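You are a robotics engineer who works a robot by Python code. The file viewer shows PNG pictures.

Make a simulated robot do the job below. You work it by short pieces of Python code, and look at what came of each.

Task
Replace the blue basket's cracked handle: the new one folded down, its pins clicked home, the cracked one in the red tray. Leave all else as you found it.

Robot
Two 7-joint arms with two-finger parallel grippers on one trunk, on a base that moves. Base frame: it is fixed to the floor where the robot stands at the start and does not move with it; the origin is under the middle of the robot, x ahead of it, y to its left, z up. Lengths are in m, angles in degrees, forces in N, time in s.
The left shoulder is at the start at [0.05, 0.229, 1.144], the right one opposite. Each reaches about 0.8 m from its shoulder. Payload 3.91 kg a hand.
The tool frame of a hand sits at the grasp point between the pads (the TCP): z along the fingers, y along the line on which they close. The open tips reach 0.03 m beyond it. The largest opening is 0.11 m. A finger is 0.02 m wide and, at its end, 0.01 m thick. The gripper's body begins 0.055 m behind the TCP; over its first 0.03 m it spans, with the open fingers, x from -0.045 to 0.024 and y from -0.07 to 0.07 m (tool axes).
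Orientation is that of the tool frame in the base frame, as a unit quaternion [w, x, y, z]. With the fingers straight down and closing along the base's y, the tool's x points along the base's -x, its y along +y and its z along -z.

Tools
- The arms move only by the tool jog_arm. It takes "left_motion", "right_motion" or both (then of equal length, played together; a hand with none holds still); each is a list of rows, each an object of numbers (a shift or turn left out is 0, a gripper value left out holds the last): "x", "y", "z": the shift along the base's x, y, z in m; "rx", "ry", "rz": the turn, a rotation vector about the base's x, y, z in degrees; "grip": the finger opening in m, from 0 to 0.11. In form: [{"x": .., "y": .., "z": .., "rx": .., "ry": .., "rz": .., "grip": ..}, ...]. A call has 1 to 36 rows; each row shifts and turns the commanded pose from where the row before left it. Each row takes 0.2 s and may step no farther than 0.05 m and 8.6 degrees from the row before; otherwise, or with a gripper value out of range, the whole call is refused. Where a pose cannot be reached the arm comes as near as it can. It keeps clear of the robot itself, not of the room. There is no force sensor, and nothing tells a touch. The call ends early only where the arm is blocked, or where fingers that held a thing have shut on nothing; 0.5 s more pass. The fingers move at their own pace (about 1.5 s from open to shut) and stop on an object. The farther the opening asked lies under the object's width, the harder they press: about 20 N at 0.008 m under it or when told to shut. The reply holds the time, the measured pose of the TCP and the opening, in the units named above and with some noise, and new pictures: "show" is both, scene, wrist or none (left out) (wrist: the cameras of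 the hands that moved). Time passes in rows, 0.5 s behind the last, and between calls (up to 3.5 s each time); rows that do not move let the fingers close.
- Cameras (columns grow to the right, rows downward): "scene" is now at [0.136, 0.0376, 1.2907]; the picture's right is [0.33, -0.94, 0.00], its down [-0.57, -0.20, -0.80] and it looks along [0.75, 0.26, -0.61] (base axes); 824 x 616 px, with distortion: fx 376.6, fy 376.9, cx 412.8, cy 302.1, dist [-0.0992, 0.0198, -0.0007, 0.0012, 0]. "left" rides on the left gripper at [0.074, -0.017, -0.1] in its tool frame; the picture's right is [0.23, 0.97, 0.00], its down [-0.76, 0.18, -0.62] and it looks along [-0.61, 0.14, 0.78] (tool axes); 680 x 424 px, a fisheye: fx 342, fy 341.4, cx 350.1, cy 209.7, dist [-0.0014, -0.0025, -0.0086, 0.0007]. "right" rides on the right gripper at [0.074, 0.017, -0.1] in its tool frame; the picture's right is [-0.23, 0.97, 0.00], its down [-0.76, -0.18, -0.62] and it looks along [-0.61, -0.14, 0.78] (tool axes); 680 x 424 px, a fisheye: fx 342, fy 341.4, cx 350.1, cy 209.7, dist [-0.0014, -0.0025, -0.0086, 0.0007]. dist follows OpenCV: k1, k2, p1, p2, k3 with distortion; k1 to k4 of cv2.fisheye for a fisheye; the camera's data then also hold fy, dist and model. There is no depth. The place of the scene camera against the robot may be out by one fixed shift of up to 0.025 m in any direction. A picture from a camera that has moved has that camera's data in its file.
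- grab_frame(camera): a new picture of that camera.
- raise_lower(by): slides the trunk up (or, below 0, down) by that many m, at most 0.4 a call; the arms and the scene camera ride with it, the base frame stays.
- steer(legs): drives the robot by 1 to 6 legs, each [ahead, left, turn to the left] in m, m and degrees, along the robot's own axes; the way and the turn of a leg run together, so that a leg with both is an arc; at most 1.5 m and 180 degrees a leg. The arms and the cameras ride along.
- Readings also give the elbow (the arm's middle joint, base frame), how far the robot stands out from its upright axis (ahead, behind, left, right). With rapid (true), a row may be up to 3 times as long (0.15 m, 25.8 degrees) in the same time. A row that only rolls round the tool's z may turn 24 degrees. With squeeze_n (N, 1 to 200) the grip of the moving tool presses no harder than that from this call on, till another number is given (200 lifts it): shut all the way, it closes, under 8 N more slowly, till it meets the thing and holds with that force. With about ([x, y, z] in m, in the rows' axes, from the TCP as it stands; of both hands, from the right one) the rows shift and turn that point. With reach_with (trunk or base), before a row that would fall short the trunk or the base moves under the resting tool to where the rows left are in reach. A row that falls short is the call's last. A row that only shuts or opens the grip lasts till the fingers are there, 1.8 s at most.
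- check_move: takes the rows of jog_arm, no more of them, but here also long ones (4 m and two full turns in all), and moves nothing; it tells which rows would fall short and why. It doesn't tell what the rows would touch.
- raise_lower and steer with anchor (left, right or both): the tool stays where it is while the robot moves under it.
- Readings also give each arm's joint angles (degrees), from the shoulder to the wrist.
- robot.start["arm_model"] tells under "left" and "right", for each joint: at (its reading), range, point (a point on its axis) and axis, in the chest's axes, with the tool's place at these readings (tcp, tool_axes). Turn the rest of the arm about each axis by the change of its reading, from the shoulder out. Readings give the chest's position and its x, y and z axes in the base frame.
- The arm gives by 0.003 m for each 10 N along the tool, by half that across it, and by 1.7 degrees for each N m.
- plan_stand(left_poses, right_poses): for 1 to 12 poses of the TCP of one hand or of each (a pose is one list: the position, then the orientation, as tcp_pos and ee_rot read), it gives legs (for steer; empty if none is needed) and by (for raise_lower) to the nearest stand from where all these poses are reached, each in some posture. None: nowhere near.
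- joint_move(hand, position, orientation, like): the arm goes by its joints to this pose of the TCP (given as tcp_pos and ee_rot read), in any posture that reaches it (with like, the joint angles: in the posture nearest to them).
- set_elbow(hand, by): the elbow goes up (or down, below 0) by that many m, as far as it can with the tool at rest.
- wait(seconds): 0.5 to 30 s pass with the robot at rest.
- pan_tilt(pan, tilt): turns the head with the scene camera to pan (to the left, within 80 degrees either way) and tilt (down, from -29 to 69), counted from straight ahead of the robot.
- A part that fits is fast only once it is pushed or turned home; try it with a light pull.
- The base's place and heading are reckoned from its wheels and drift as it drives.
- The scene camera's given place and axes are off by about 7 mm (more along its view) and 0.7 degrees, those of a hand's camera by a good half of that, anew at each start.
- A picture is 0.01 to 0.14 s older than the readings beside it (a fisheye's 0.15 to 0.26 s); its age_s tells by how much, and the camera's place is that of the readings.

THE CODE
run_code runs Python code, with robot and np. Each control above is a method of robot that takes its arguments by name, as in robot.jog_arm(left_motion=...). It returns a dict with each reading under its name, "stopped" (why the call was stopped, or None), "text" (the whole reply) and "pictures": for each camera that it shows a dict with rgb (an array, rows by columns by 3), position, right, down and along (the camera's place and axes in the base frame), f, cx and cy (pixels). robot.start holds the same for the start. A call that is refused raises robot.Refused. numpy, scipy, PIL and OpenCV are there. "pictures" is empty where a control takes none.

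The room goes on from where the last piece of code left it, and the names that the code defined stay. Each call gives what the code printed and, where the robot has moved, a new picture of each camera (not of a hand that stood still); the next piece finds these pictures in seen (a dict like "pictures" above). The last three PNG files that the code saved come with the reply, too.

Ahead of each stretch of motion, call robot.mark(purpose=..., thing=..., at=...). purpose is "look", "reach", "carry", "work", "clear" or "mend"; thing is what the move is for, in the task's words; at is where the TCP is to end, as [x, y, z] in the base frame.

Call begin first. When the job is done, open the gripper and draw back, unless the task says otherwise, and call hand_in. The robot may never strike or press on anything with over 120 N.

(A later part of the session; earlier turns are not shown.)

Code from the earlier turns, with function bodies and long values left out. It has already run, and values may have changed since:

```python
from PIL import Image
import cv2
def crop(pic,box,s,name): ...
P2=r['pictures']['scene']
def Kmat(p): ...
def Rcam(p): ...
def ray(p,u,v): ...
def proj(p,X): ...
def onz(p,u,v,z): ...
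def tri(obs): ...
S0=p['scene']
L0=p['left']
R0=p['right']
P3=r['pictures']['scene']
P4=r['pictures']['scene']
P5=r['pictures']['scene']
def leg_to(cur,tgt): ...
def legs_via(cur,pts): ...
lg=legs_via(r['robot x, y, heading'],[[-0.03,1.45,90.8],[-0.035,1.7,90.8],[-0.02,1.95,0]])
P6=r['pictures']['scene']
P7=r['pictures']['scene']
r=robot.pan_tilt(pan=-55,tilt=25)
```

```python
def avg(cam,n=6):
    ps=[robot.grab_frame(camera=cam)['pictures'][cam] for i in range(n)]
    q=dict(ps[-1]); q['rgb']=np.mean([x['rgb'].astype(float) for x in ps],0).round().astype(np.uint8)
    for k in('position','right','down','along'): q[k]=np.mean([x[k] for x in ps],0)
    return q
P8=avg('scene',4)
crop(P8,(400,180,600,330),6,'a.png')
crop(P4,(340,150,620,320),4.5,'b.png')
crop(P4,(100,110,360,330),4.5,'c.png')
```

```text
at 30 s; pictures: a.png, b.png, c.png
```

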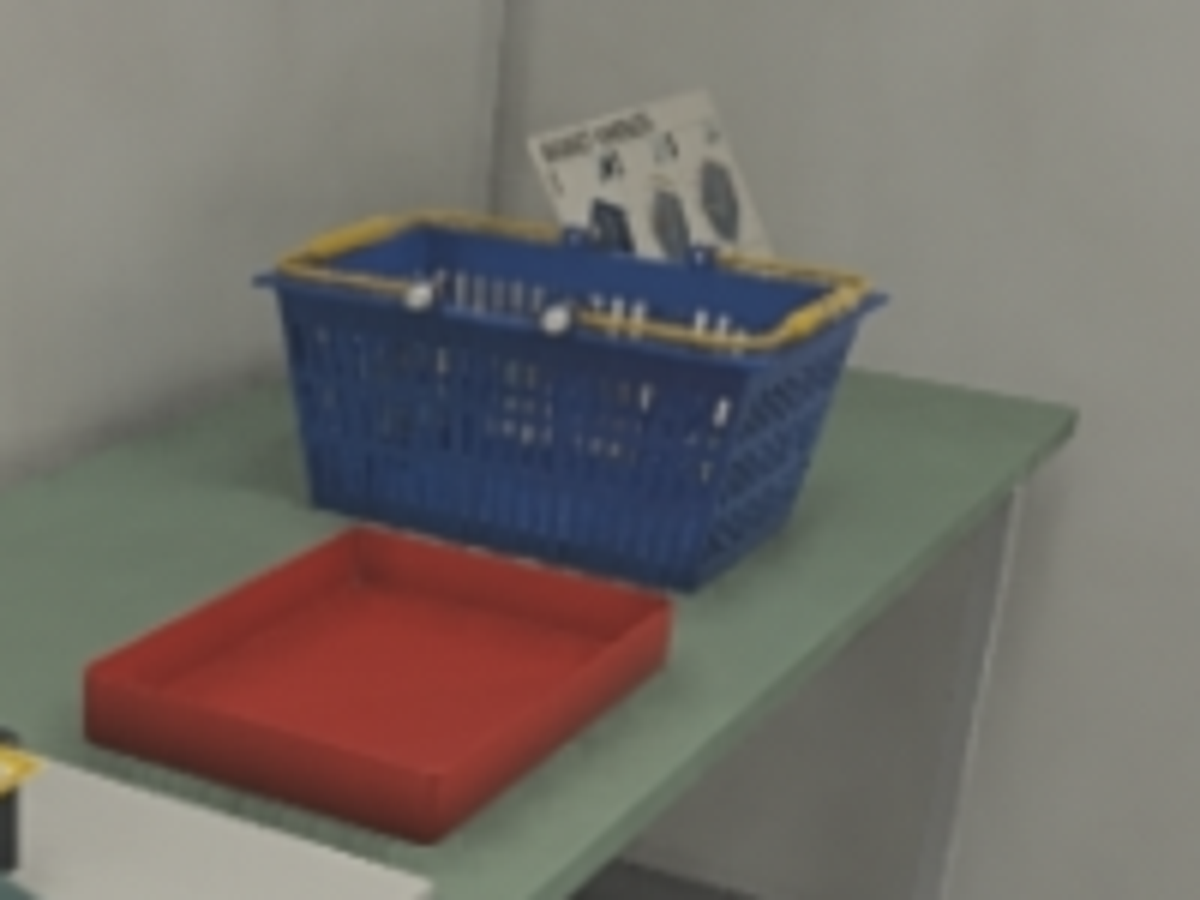

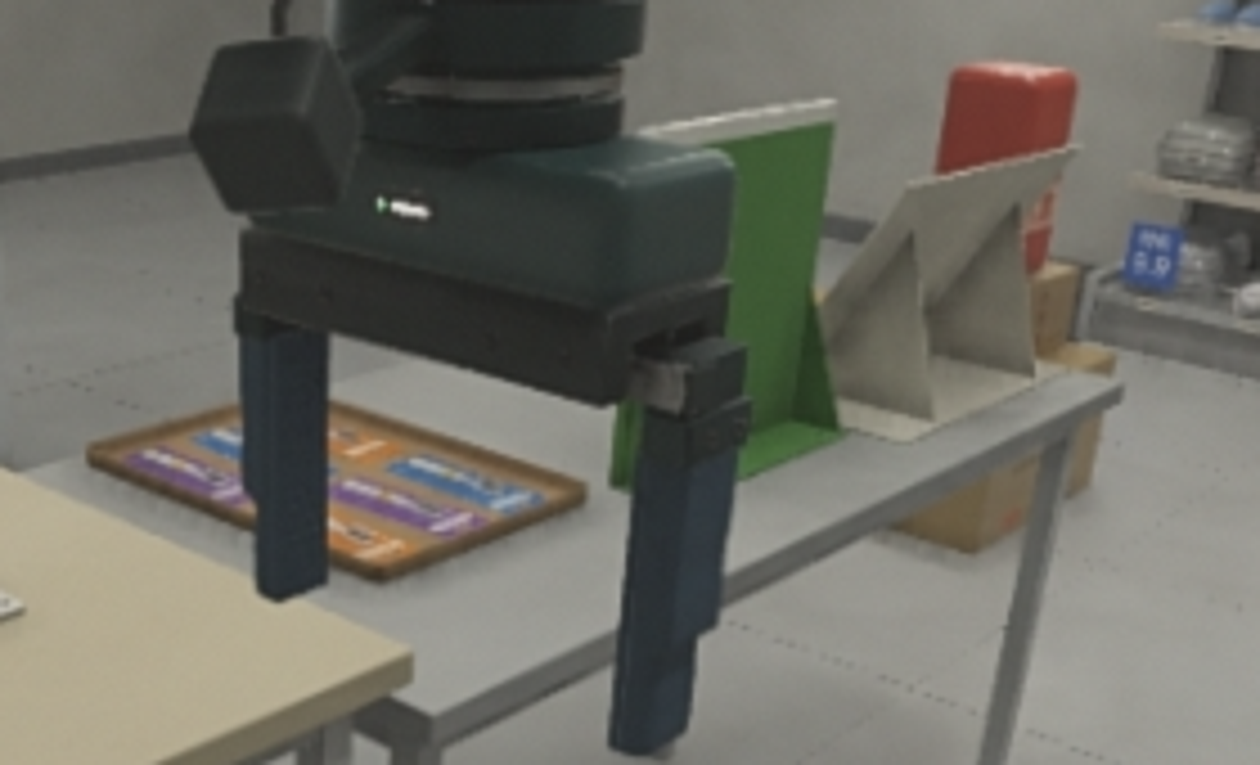

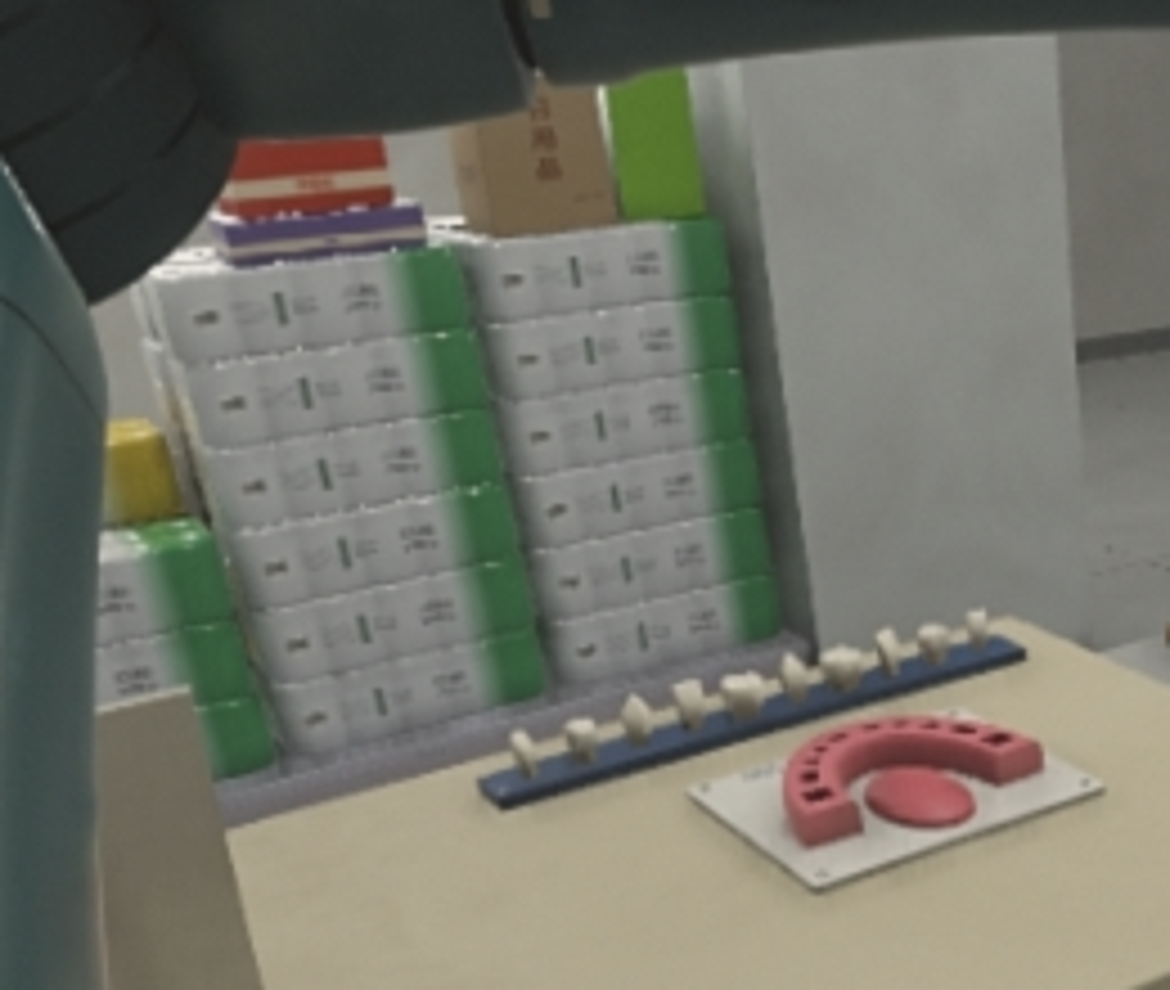

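```python
robot.mark(purpose="look", thing="new handle", at=[-0.66,2.35,1.15])
r=robot.pan_tilt(pan=19,tilt=15)
lg=legs_via(r['robot x, y, heading'],[[-0.08,2.4,89],[-0.25,2.72,178]])
r=robot.steer(legs=lg)
print(r['text'])
P9=r['pictures']['scene']
```

```text
time: 40.3
left_tcp_pos: [-0.662, 2.3563, 1.1529]
left_ee_rot: [0.0, 1.0, 0.014, 0.0]
left_gripper_width: 0.11
left_joint angles: [-21.7, 127.9, 33.9, 97.6, 125.4, -91.4, 26.4]
left_elbow: [-0.3833, 2.245, 1.3236]
right_tcp_pos: [-0.6727, 2.6956, 1.172]
right_ee_rot: [0.0, 1.0, 0.013, 0.0]
right_gripper_width: 0.11
right_joint angles: [104.6, 7.9, -68.1, 81.8, -77.8, 115.2, -100.6]
right_elbow: [-0.6105, 2.9579, 1.229]
trunk travel left (down, up): [-0.364, 0.139]
robot x, y, heading: [-0.2564, 2.7158, -178.7]
stands out: [0.461, 0.295, 0.54, 0.32]
chest position: [-0.256, 2.7159, 1.1451]
chest axes: [[-0.9996, -0.0269, 0.0002], [0.0269, -0.9996, 0.0002], [0.0002, 0.0002, 1.0]]
head pan, tilt: [18.9, 15.0]
cut short: leg 1, 2
at 40 s; pictures: scene, right, left
```

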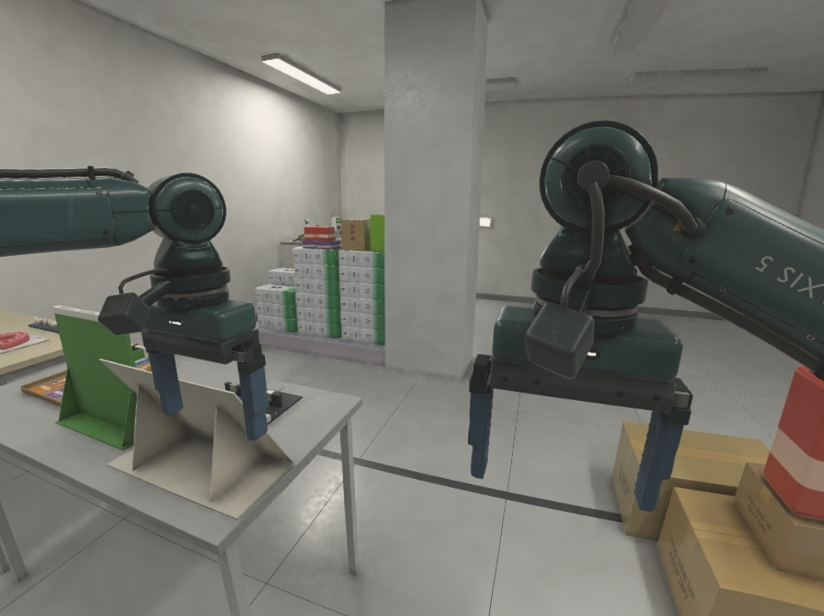

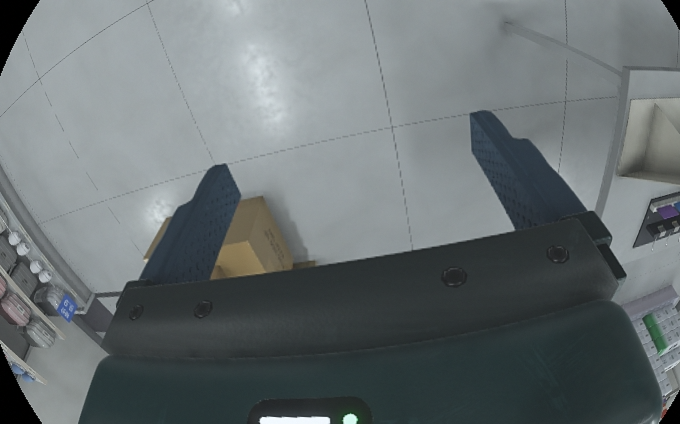

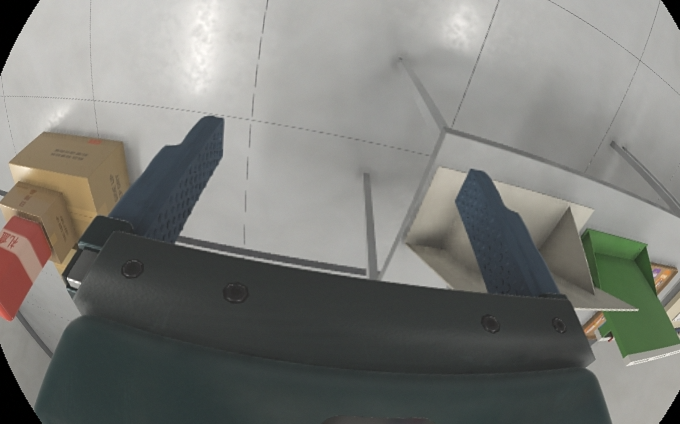

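```python
P9=avg('scene',4)
crop(P9,(240,190,400,330),7,'a.png')
crop(P9,(0,290,380,530),3,'b.png')
r=robot.pan_tilt(pan=-35,tilt=15)
P10=r['pictures']['scene']
```

```text
at 42 s; pictures: scene, a.png, b.png
```

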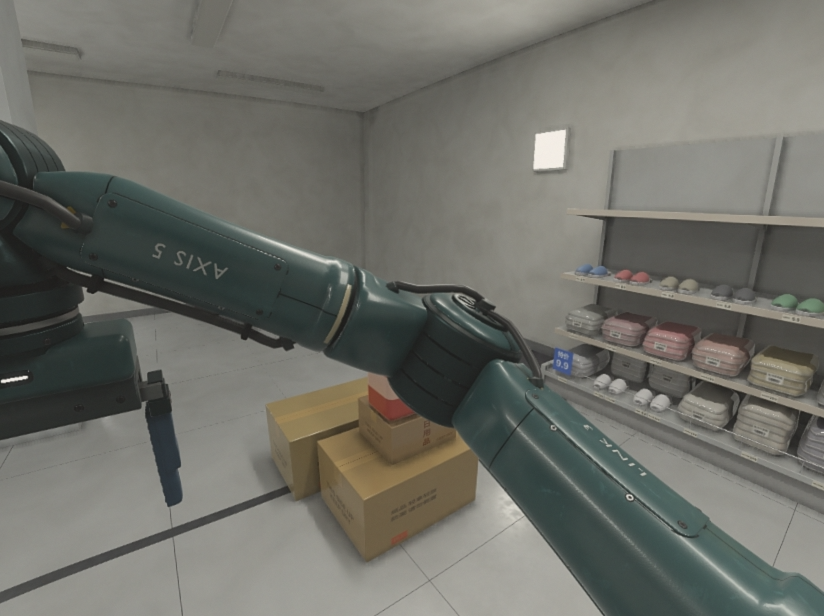

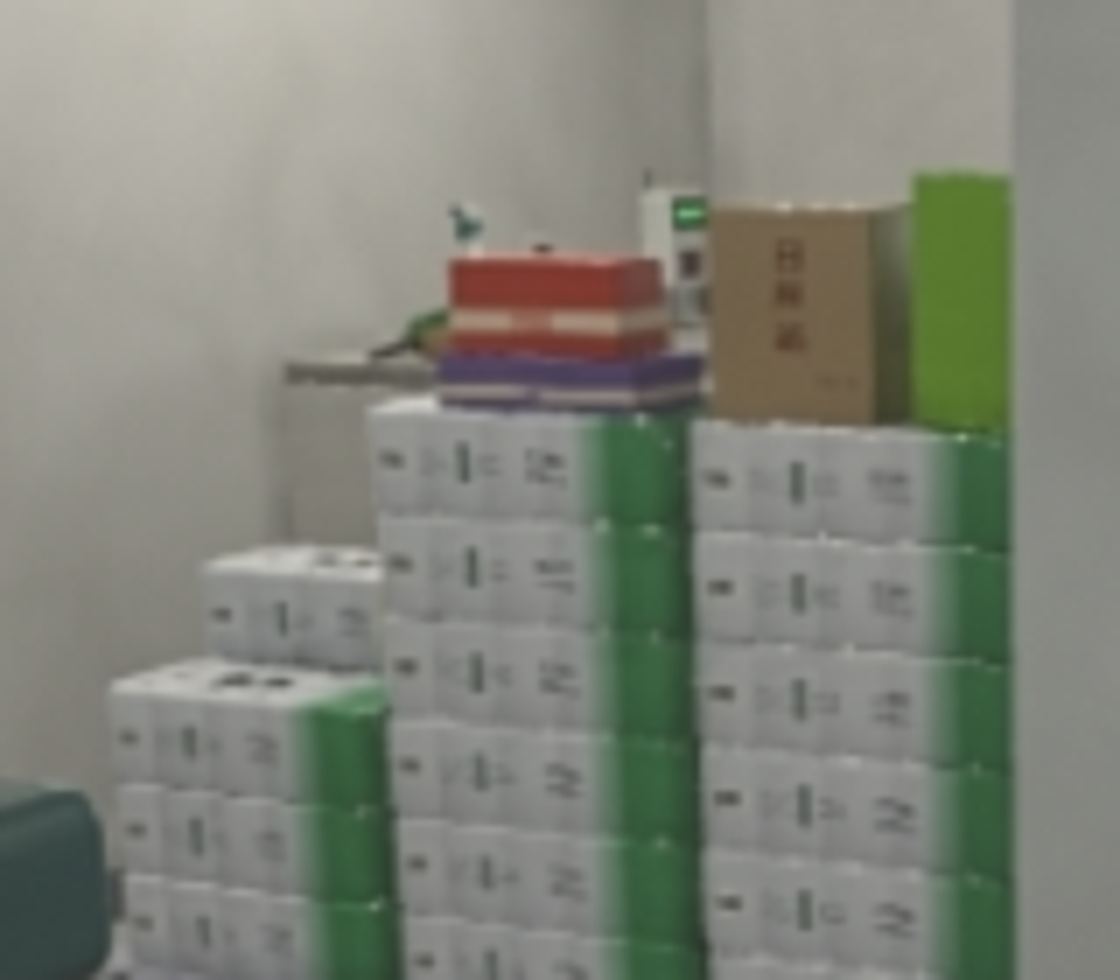

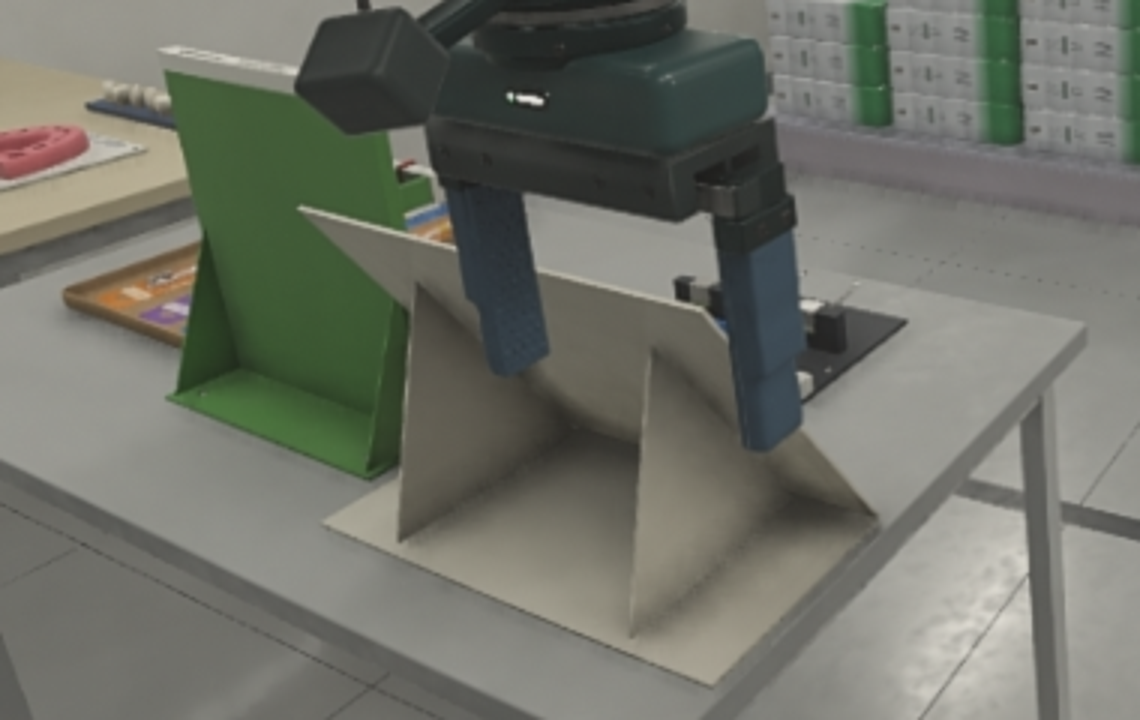

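```python
def rect(p,z,x0,x1,y0,y1,res=0.001):
    xs=np.arange(x1,x0,-res);ys=np.arange(y1,y0,-res)
    X,Y=np.meshgrid(xs,ys,indexing='ij')
    uv=proj(p,np.c_[X.ravel(),Y.ravel(),np.full(X.size,z)]).reshape(X.shape+(2,)).astype(np.float32)
    return cv2.remap(p['rgb'],uv[...,0],uv[...,1],cv2.INTER_CUBIC)
ims=[rect(q,0.755,0.5,1.1,0.0,0.4) for q in (S0,L0,R0,P3)]
Image.fromarray(np.hstack(ims)).save('a.png')
print(onz(S0,366,362,.75),onz(S0,464,390,.75),onz(S0,421,277,.755))
crop(P3,(450,220,824,560),3,'b.png')
r=robot.pan_tilt(pan=52,tilt=15)
P11=r['pictures']['scene']
```

```text
[0.5921 0.2956 0.75  ] [0.5875 0.0974 0.75  ] [0.9076 0.2865 0.755 ]
at 44 s; pictures: scene, a.png, b.png
```

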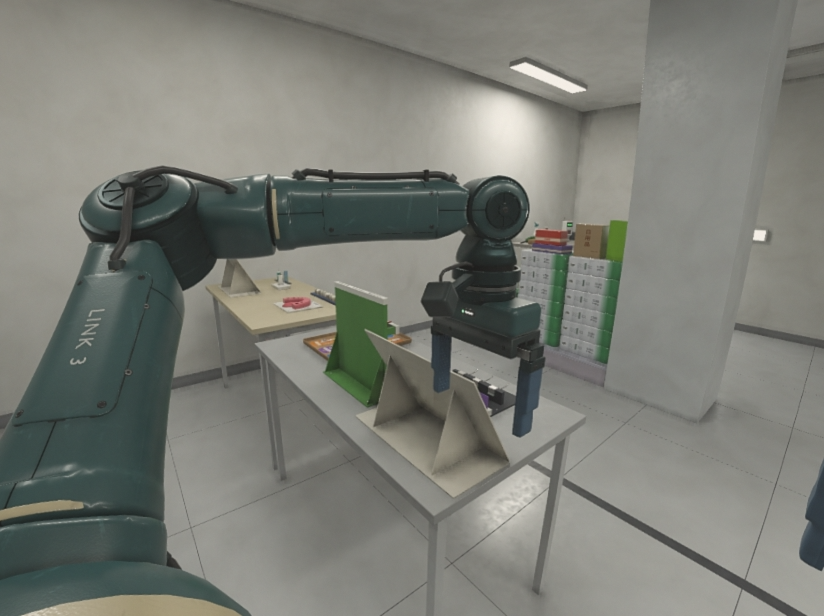

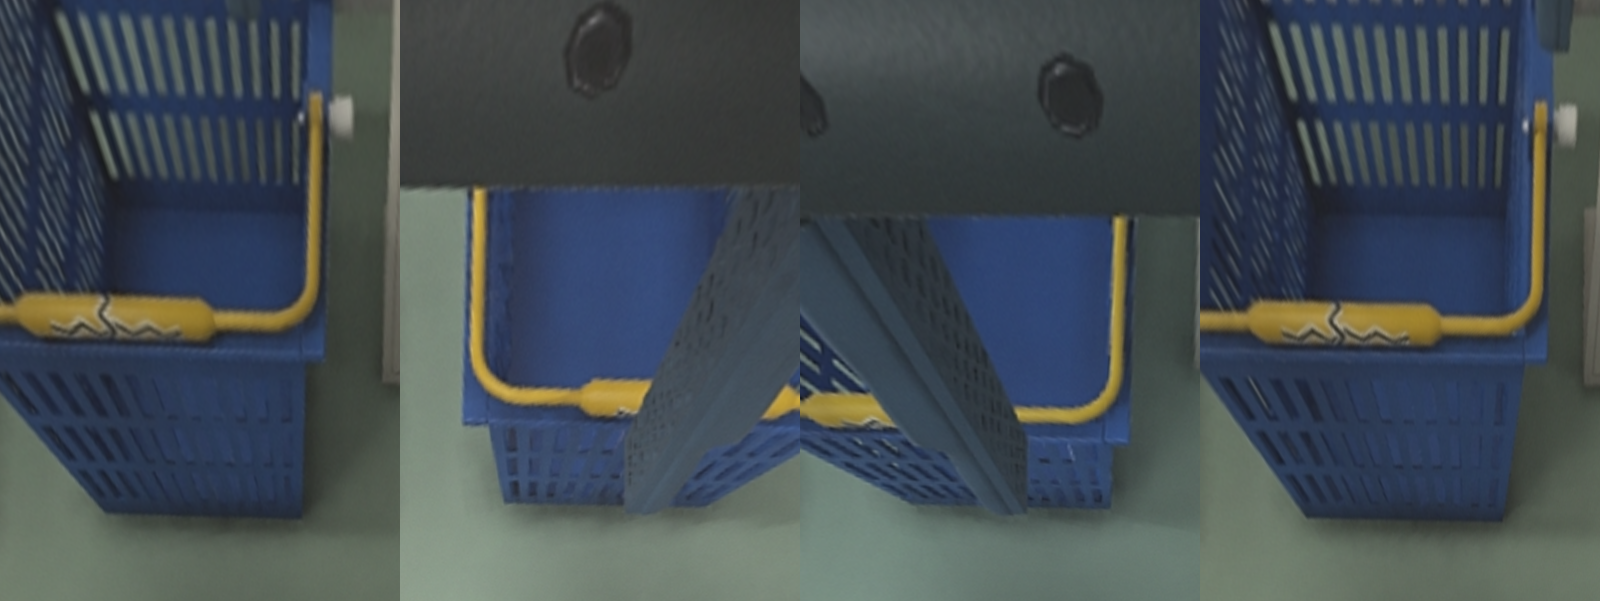

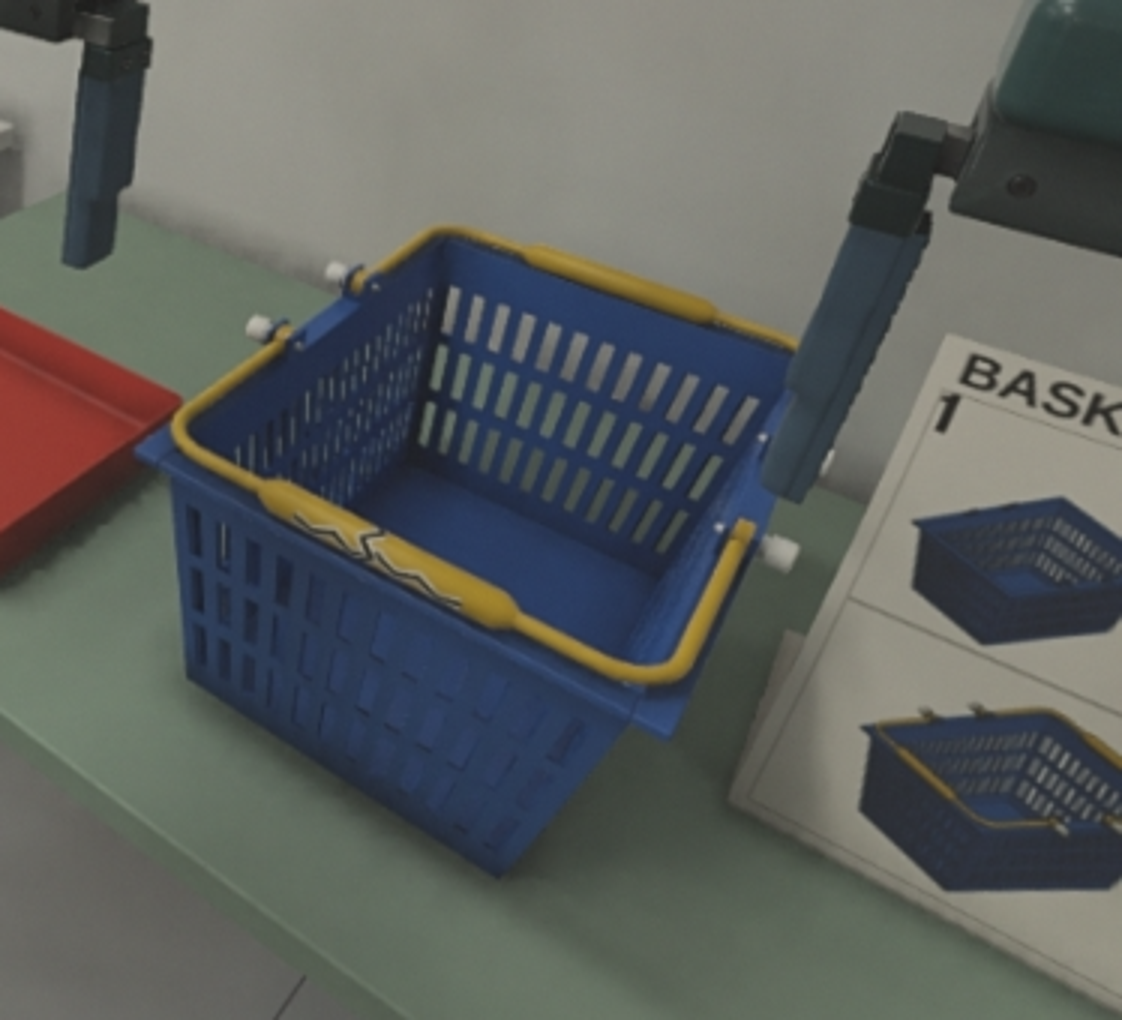

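```python
P11=avg('scene',4)
crop(P11,(195,240,355,350),7,'a.png')
crop(P11,(490,200,650,330),7,'b.png')
crop(P7,(0,130,440,430),2.8,'c.png')
for n,(q,u,v,z) in dict(pillarL=(P9,386,367,0),pillarR=(P9,459,379,0),pillarB=(P9,472,367,0),palletL=(P9,262,346,0),wallfar=(P9,500,301,0),greyleg=(P9,354,572,0),box=(P9,625,533,0),box2=(P10,365,561,0),box3=(P10,297,499,0),box4=(P10,273,460,0),strip=(P9,480,490,0),wall=(P11,420,328,0),wall2=(P11,190,383,0)).items():
    print(n,onz(q,u,v,z))
```

```text
pillarL [-3.0371  1.4468  0.    ]
pillarR [-3.0335  2.0733  0.    ]
pillarB [-3.2874  2.1227  0.    ]
palletL [-3.0309  0.1277  0.    ]
wallfar [-5.564  2.041  0.   ]
greyleg [-1.2994  2.0965  0.    ]
box [-1.8367  3.0981  0.    ]
box2 [-1.4032  3.2247  0.    ]
box3 [-1.8679  3.101   0.    ]
box4 [-2.216   3.0761  0.    ]
strip [-1.9013  2.4577  0.    ]
wall [-2.7475 -0.4686  0.    ]
wall2 [-0.4891 -0.4726  0.    ]
at 44 s; pictures: a.png, b.png, c.png
```

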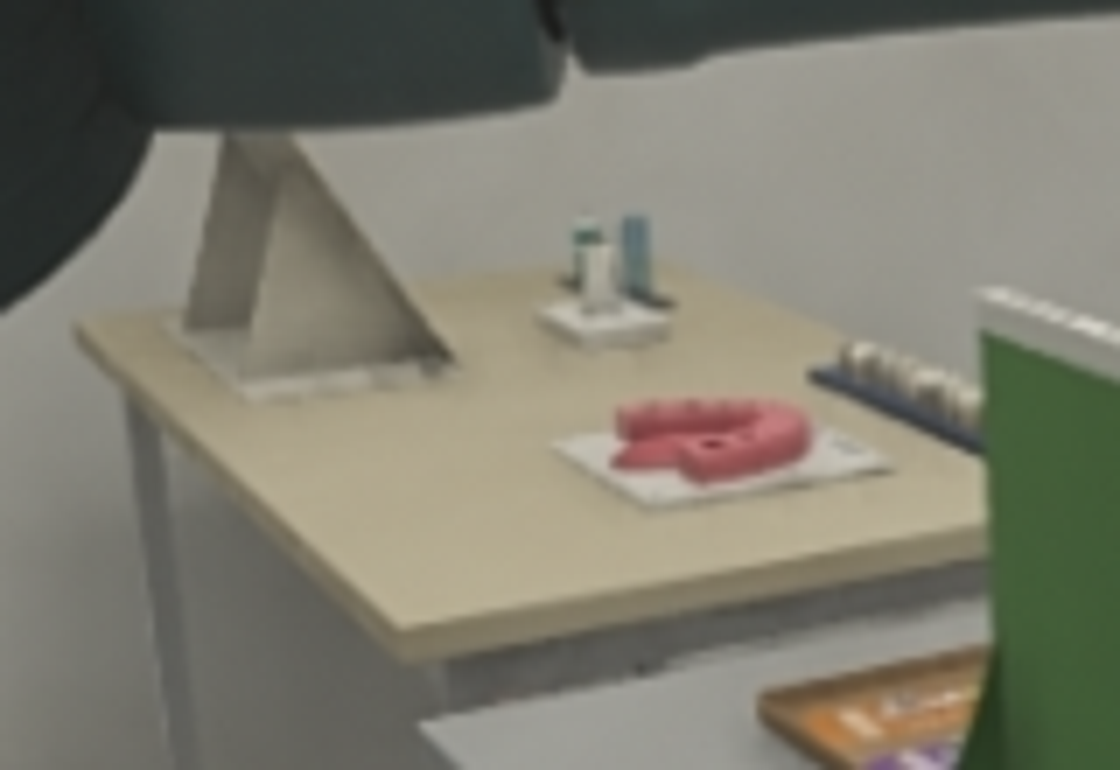

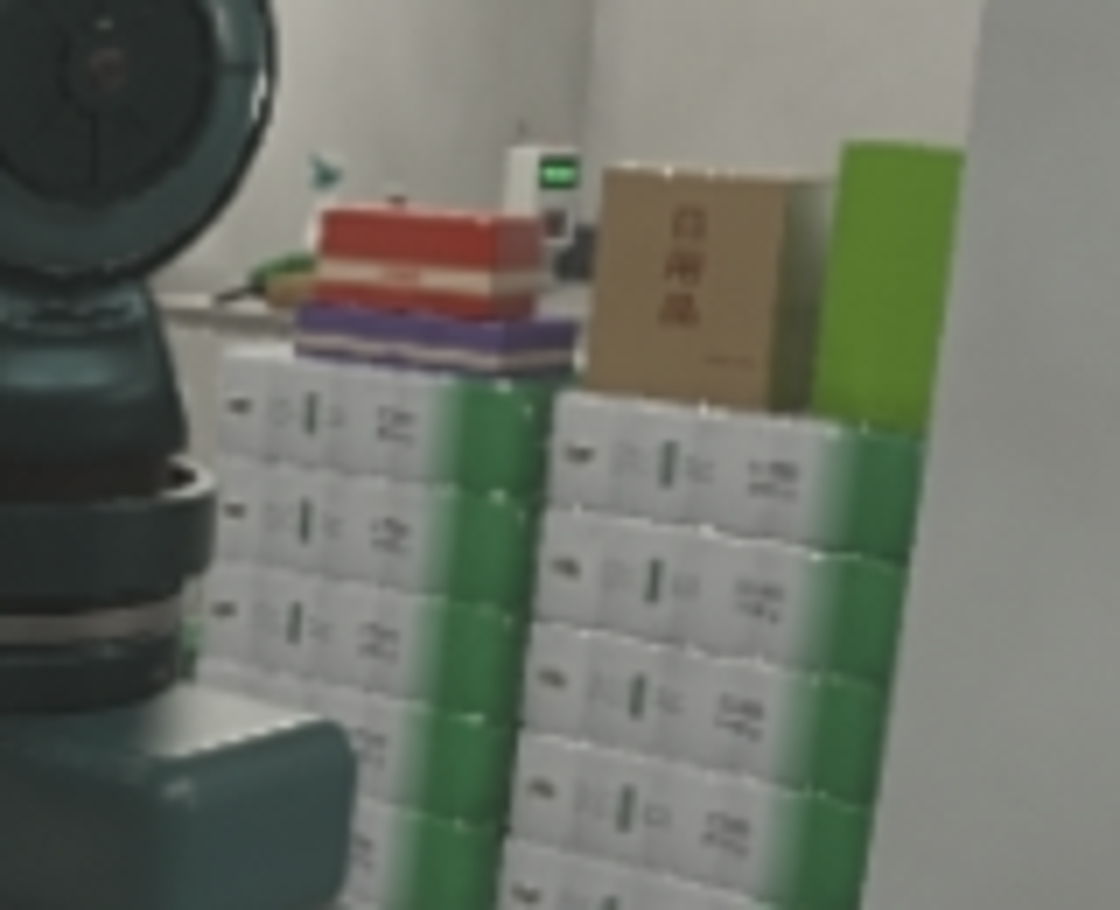

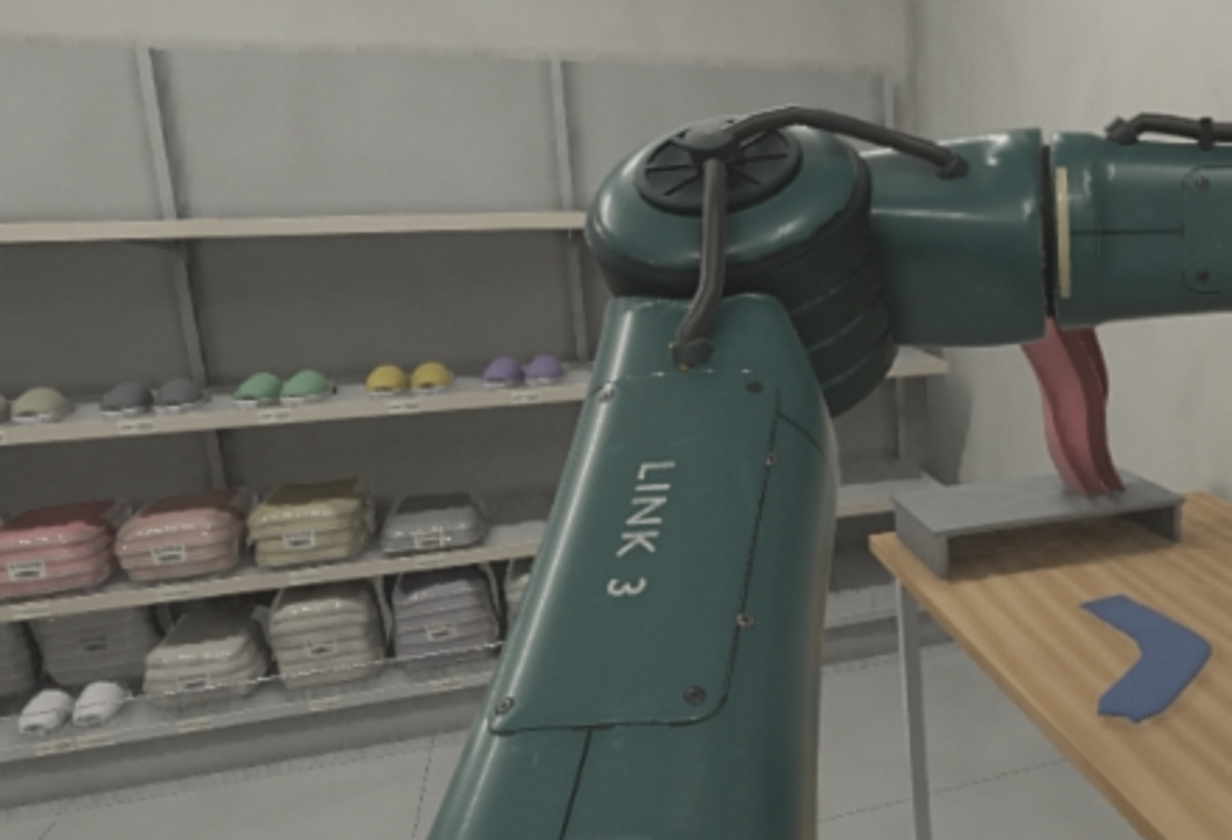

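```python
ims=[rect(q,0.75,0.4,1.25,-0.55,0.5,0.002) for q in (S0,P8,P2)]
Image.fromarray(np.hstack(ims)).save('a.png')
crop(P6,(0,90,480,330),2.6,'b.png')
crop(seen['right'] if 'right' in seen else P11,(560,40,680,320),4,'c.png')
```

```text
at 44 s; pictures: a.png, b.png, c.png
```

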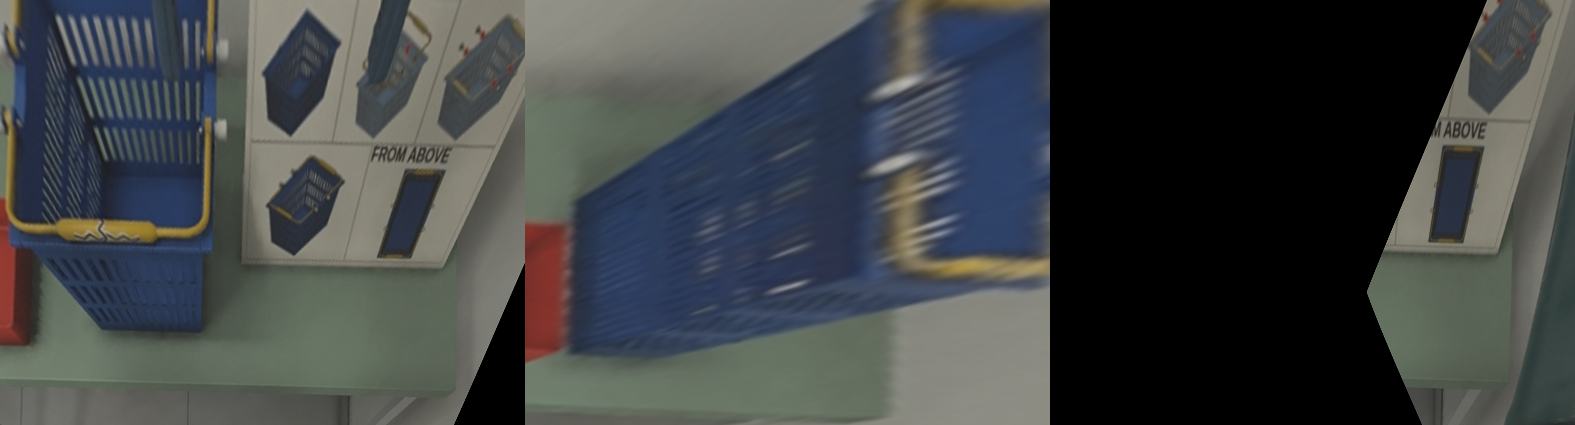

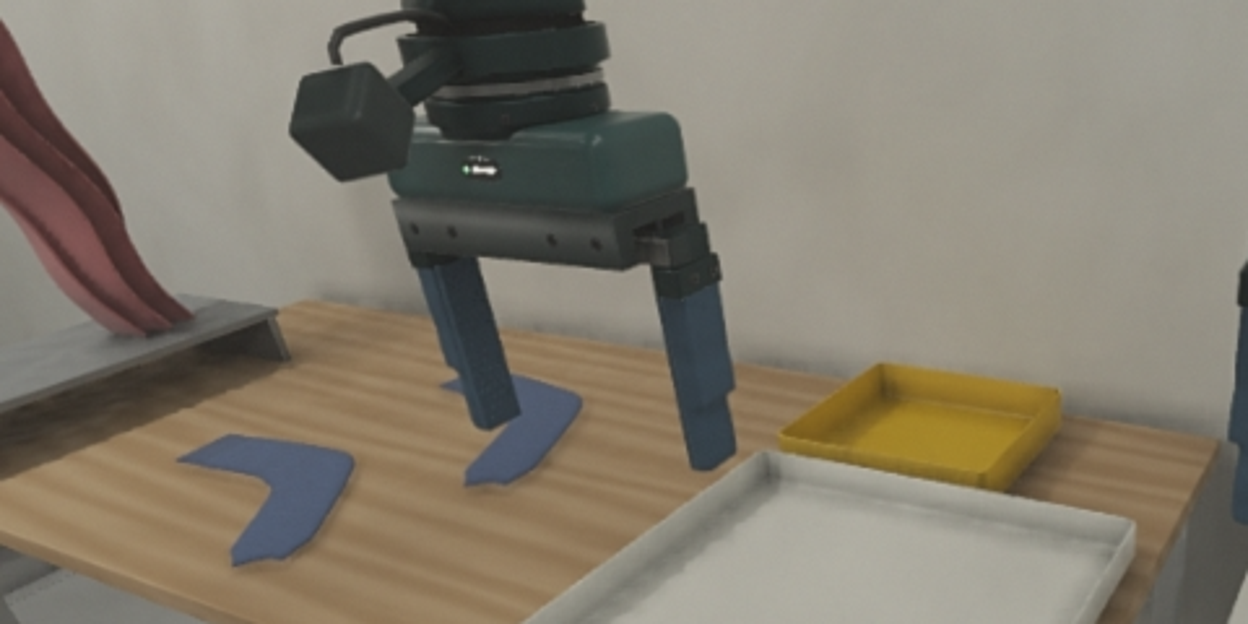

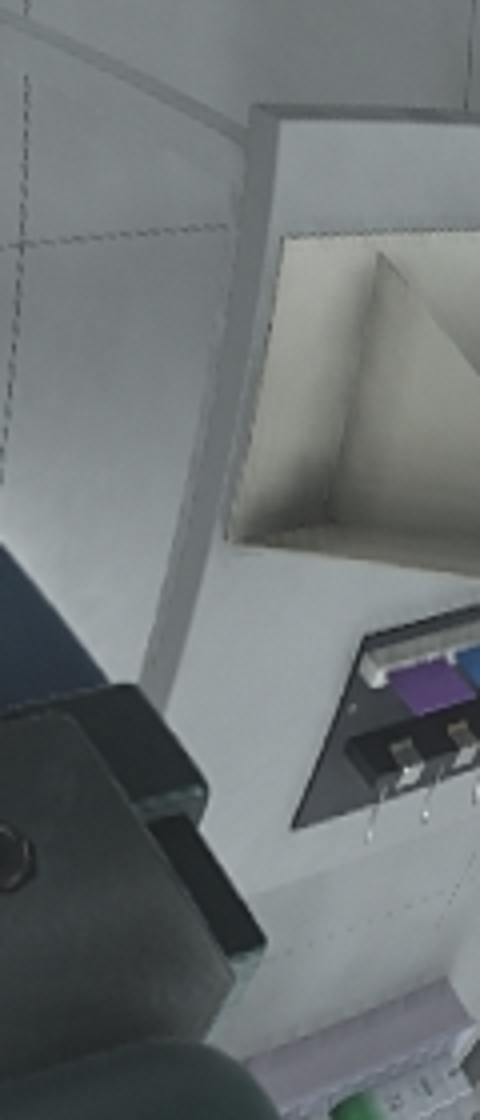

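```python
robot.mark(purpose="look", thing="new handle", at=[-2.9,2.3,1.15])
lg=legs_via(r['robot x, y, heading'],[[-1.2,2.64,180],[-2.45,2.64,180]])
print(lg)
r=robot.steer(legs=lg)
print(r['stopped'],r['robot x, y, heading'])
P12=r['pictures']['scene']
```

```text
[[0.9442803548724461, 0.06437041830594943, -1.3999999999999773], [1.2500000000000002, 1.5308084989341918e-16, 0.0]]
None [-2.4723, 2.6429, 179.3]
at 55 s; pictures: scene, right, left
```

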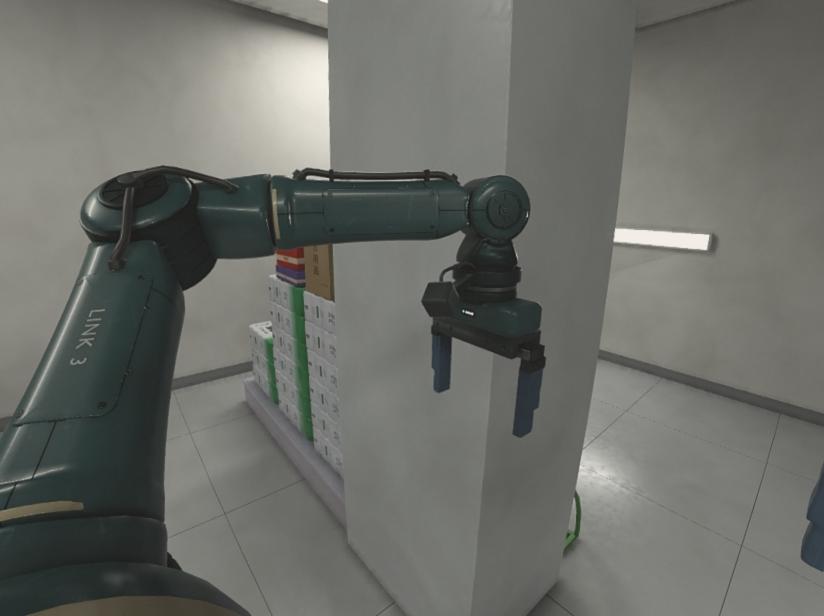

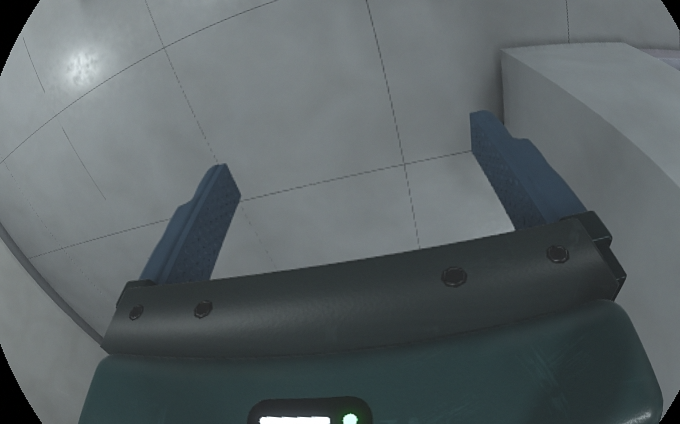

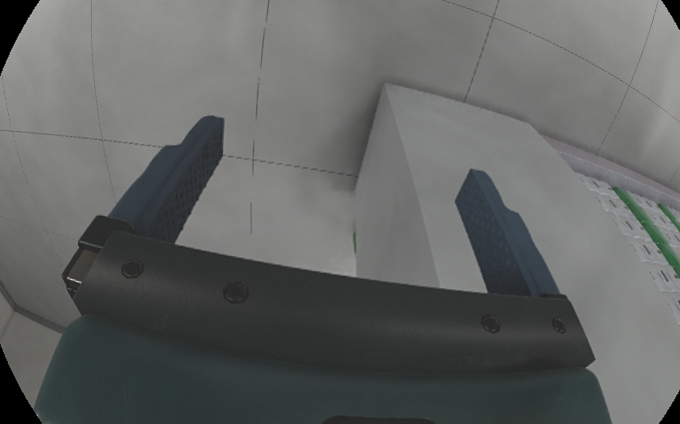

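```python
print(onz(seen['left'],386,84,0),onz(seen['left'],356,187,0),onz(P12,559,583,0))
robot.mark(purpose="look", thing="new handle", at=[-4.2,2.35,1.15])
r=robot.pan_tilt(pan=19,tilt=25)
lg=legs_via(r['robot x, y, heading'],[[-3.2,2.9,180],[-4.0,2.95,180],[-4.45,2.85,-110]])
print(lg)
r=robot.steer(legs=lg)
print(r['stopped'],r['robot x, y, heading'])
P13=r['pictures']['scene']
```

```text
[-3.1686  2.0978  0.    ] [-3.6578  2.1008  0.    ] [-3.6144  2.1158  0.    ]
[[0.7289614867075264, -0.25265336829956575, 0.6999999999999886], [0.7999999999999998, -0.05000000000000017, 0.0], [0.453669211364046, -0.18764875995705257, 70.0]]
None [-4.4574, 2.862, -110.8]
at 67 s; pictures: scene, right, left
```

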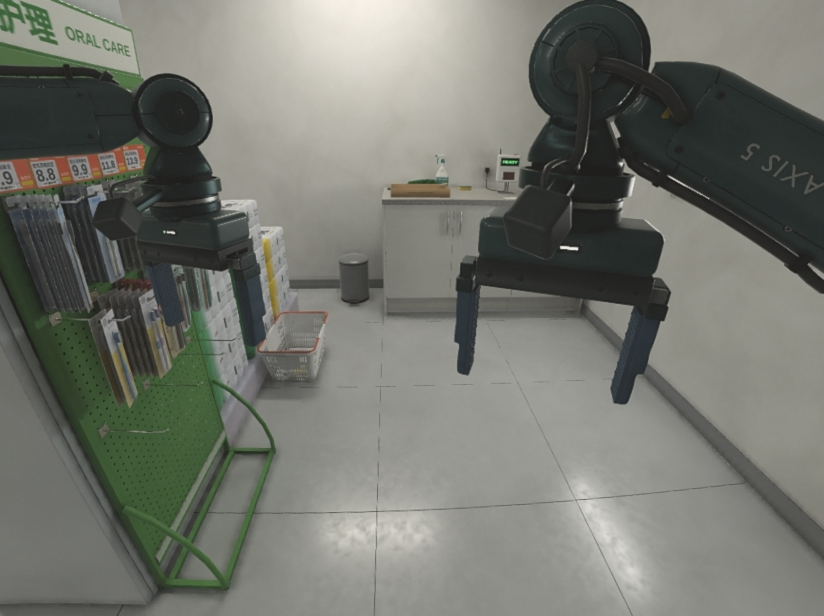

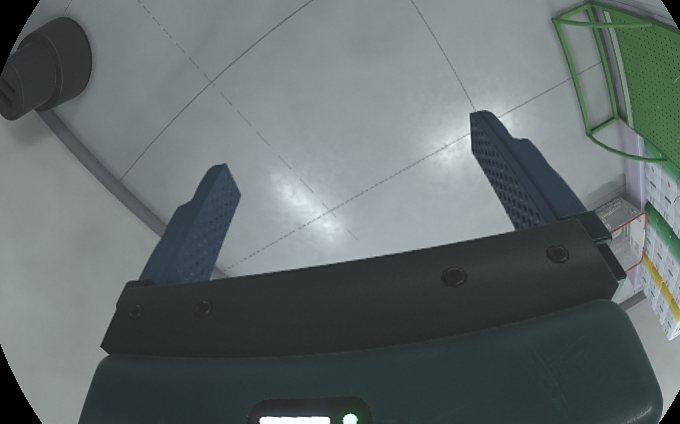

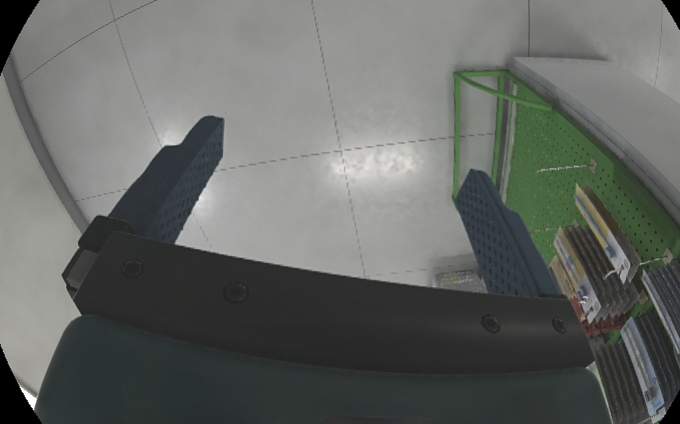

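```python
P13=avg('scene',6)
crop(P13,(370,135,540,255),7,'a.png')
crop(P13,(230,240,390,400),6,'b.png')
crop(P13,(0,130,260,480),3,'c.png')
print(onz(P13,385,318,0),onz(P13,581,316,0),onz(P13,318,381,0),onz(P13,228,586,0),onz(P13,275,451,0),onz(P13,745,483,0))
```

```text
[-4.3386  0.1739  0.    ] [-5.8574  0.1923  0.    ] [-3.9805  0.9488  0.    ] [-3.8881  2.0601  0.    ] [-3.8823  1.474   0.    ] [-5.9129  1.7581  0.    ]
at 67 s; pictures: a.png, b.png, c.png
```

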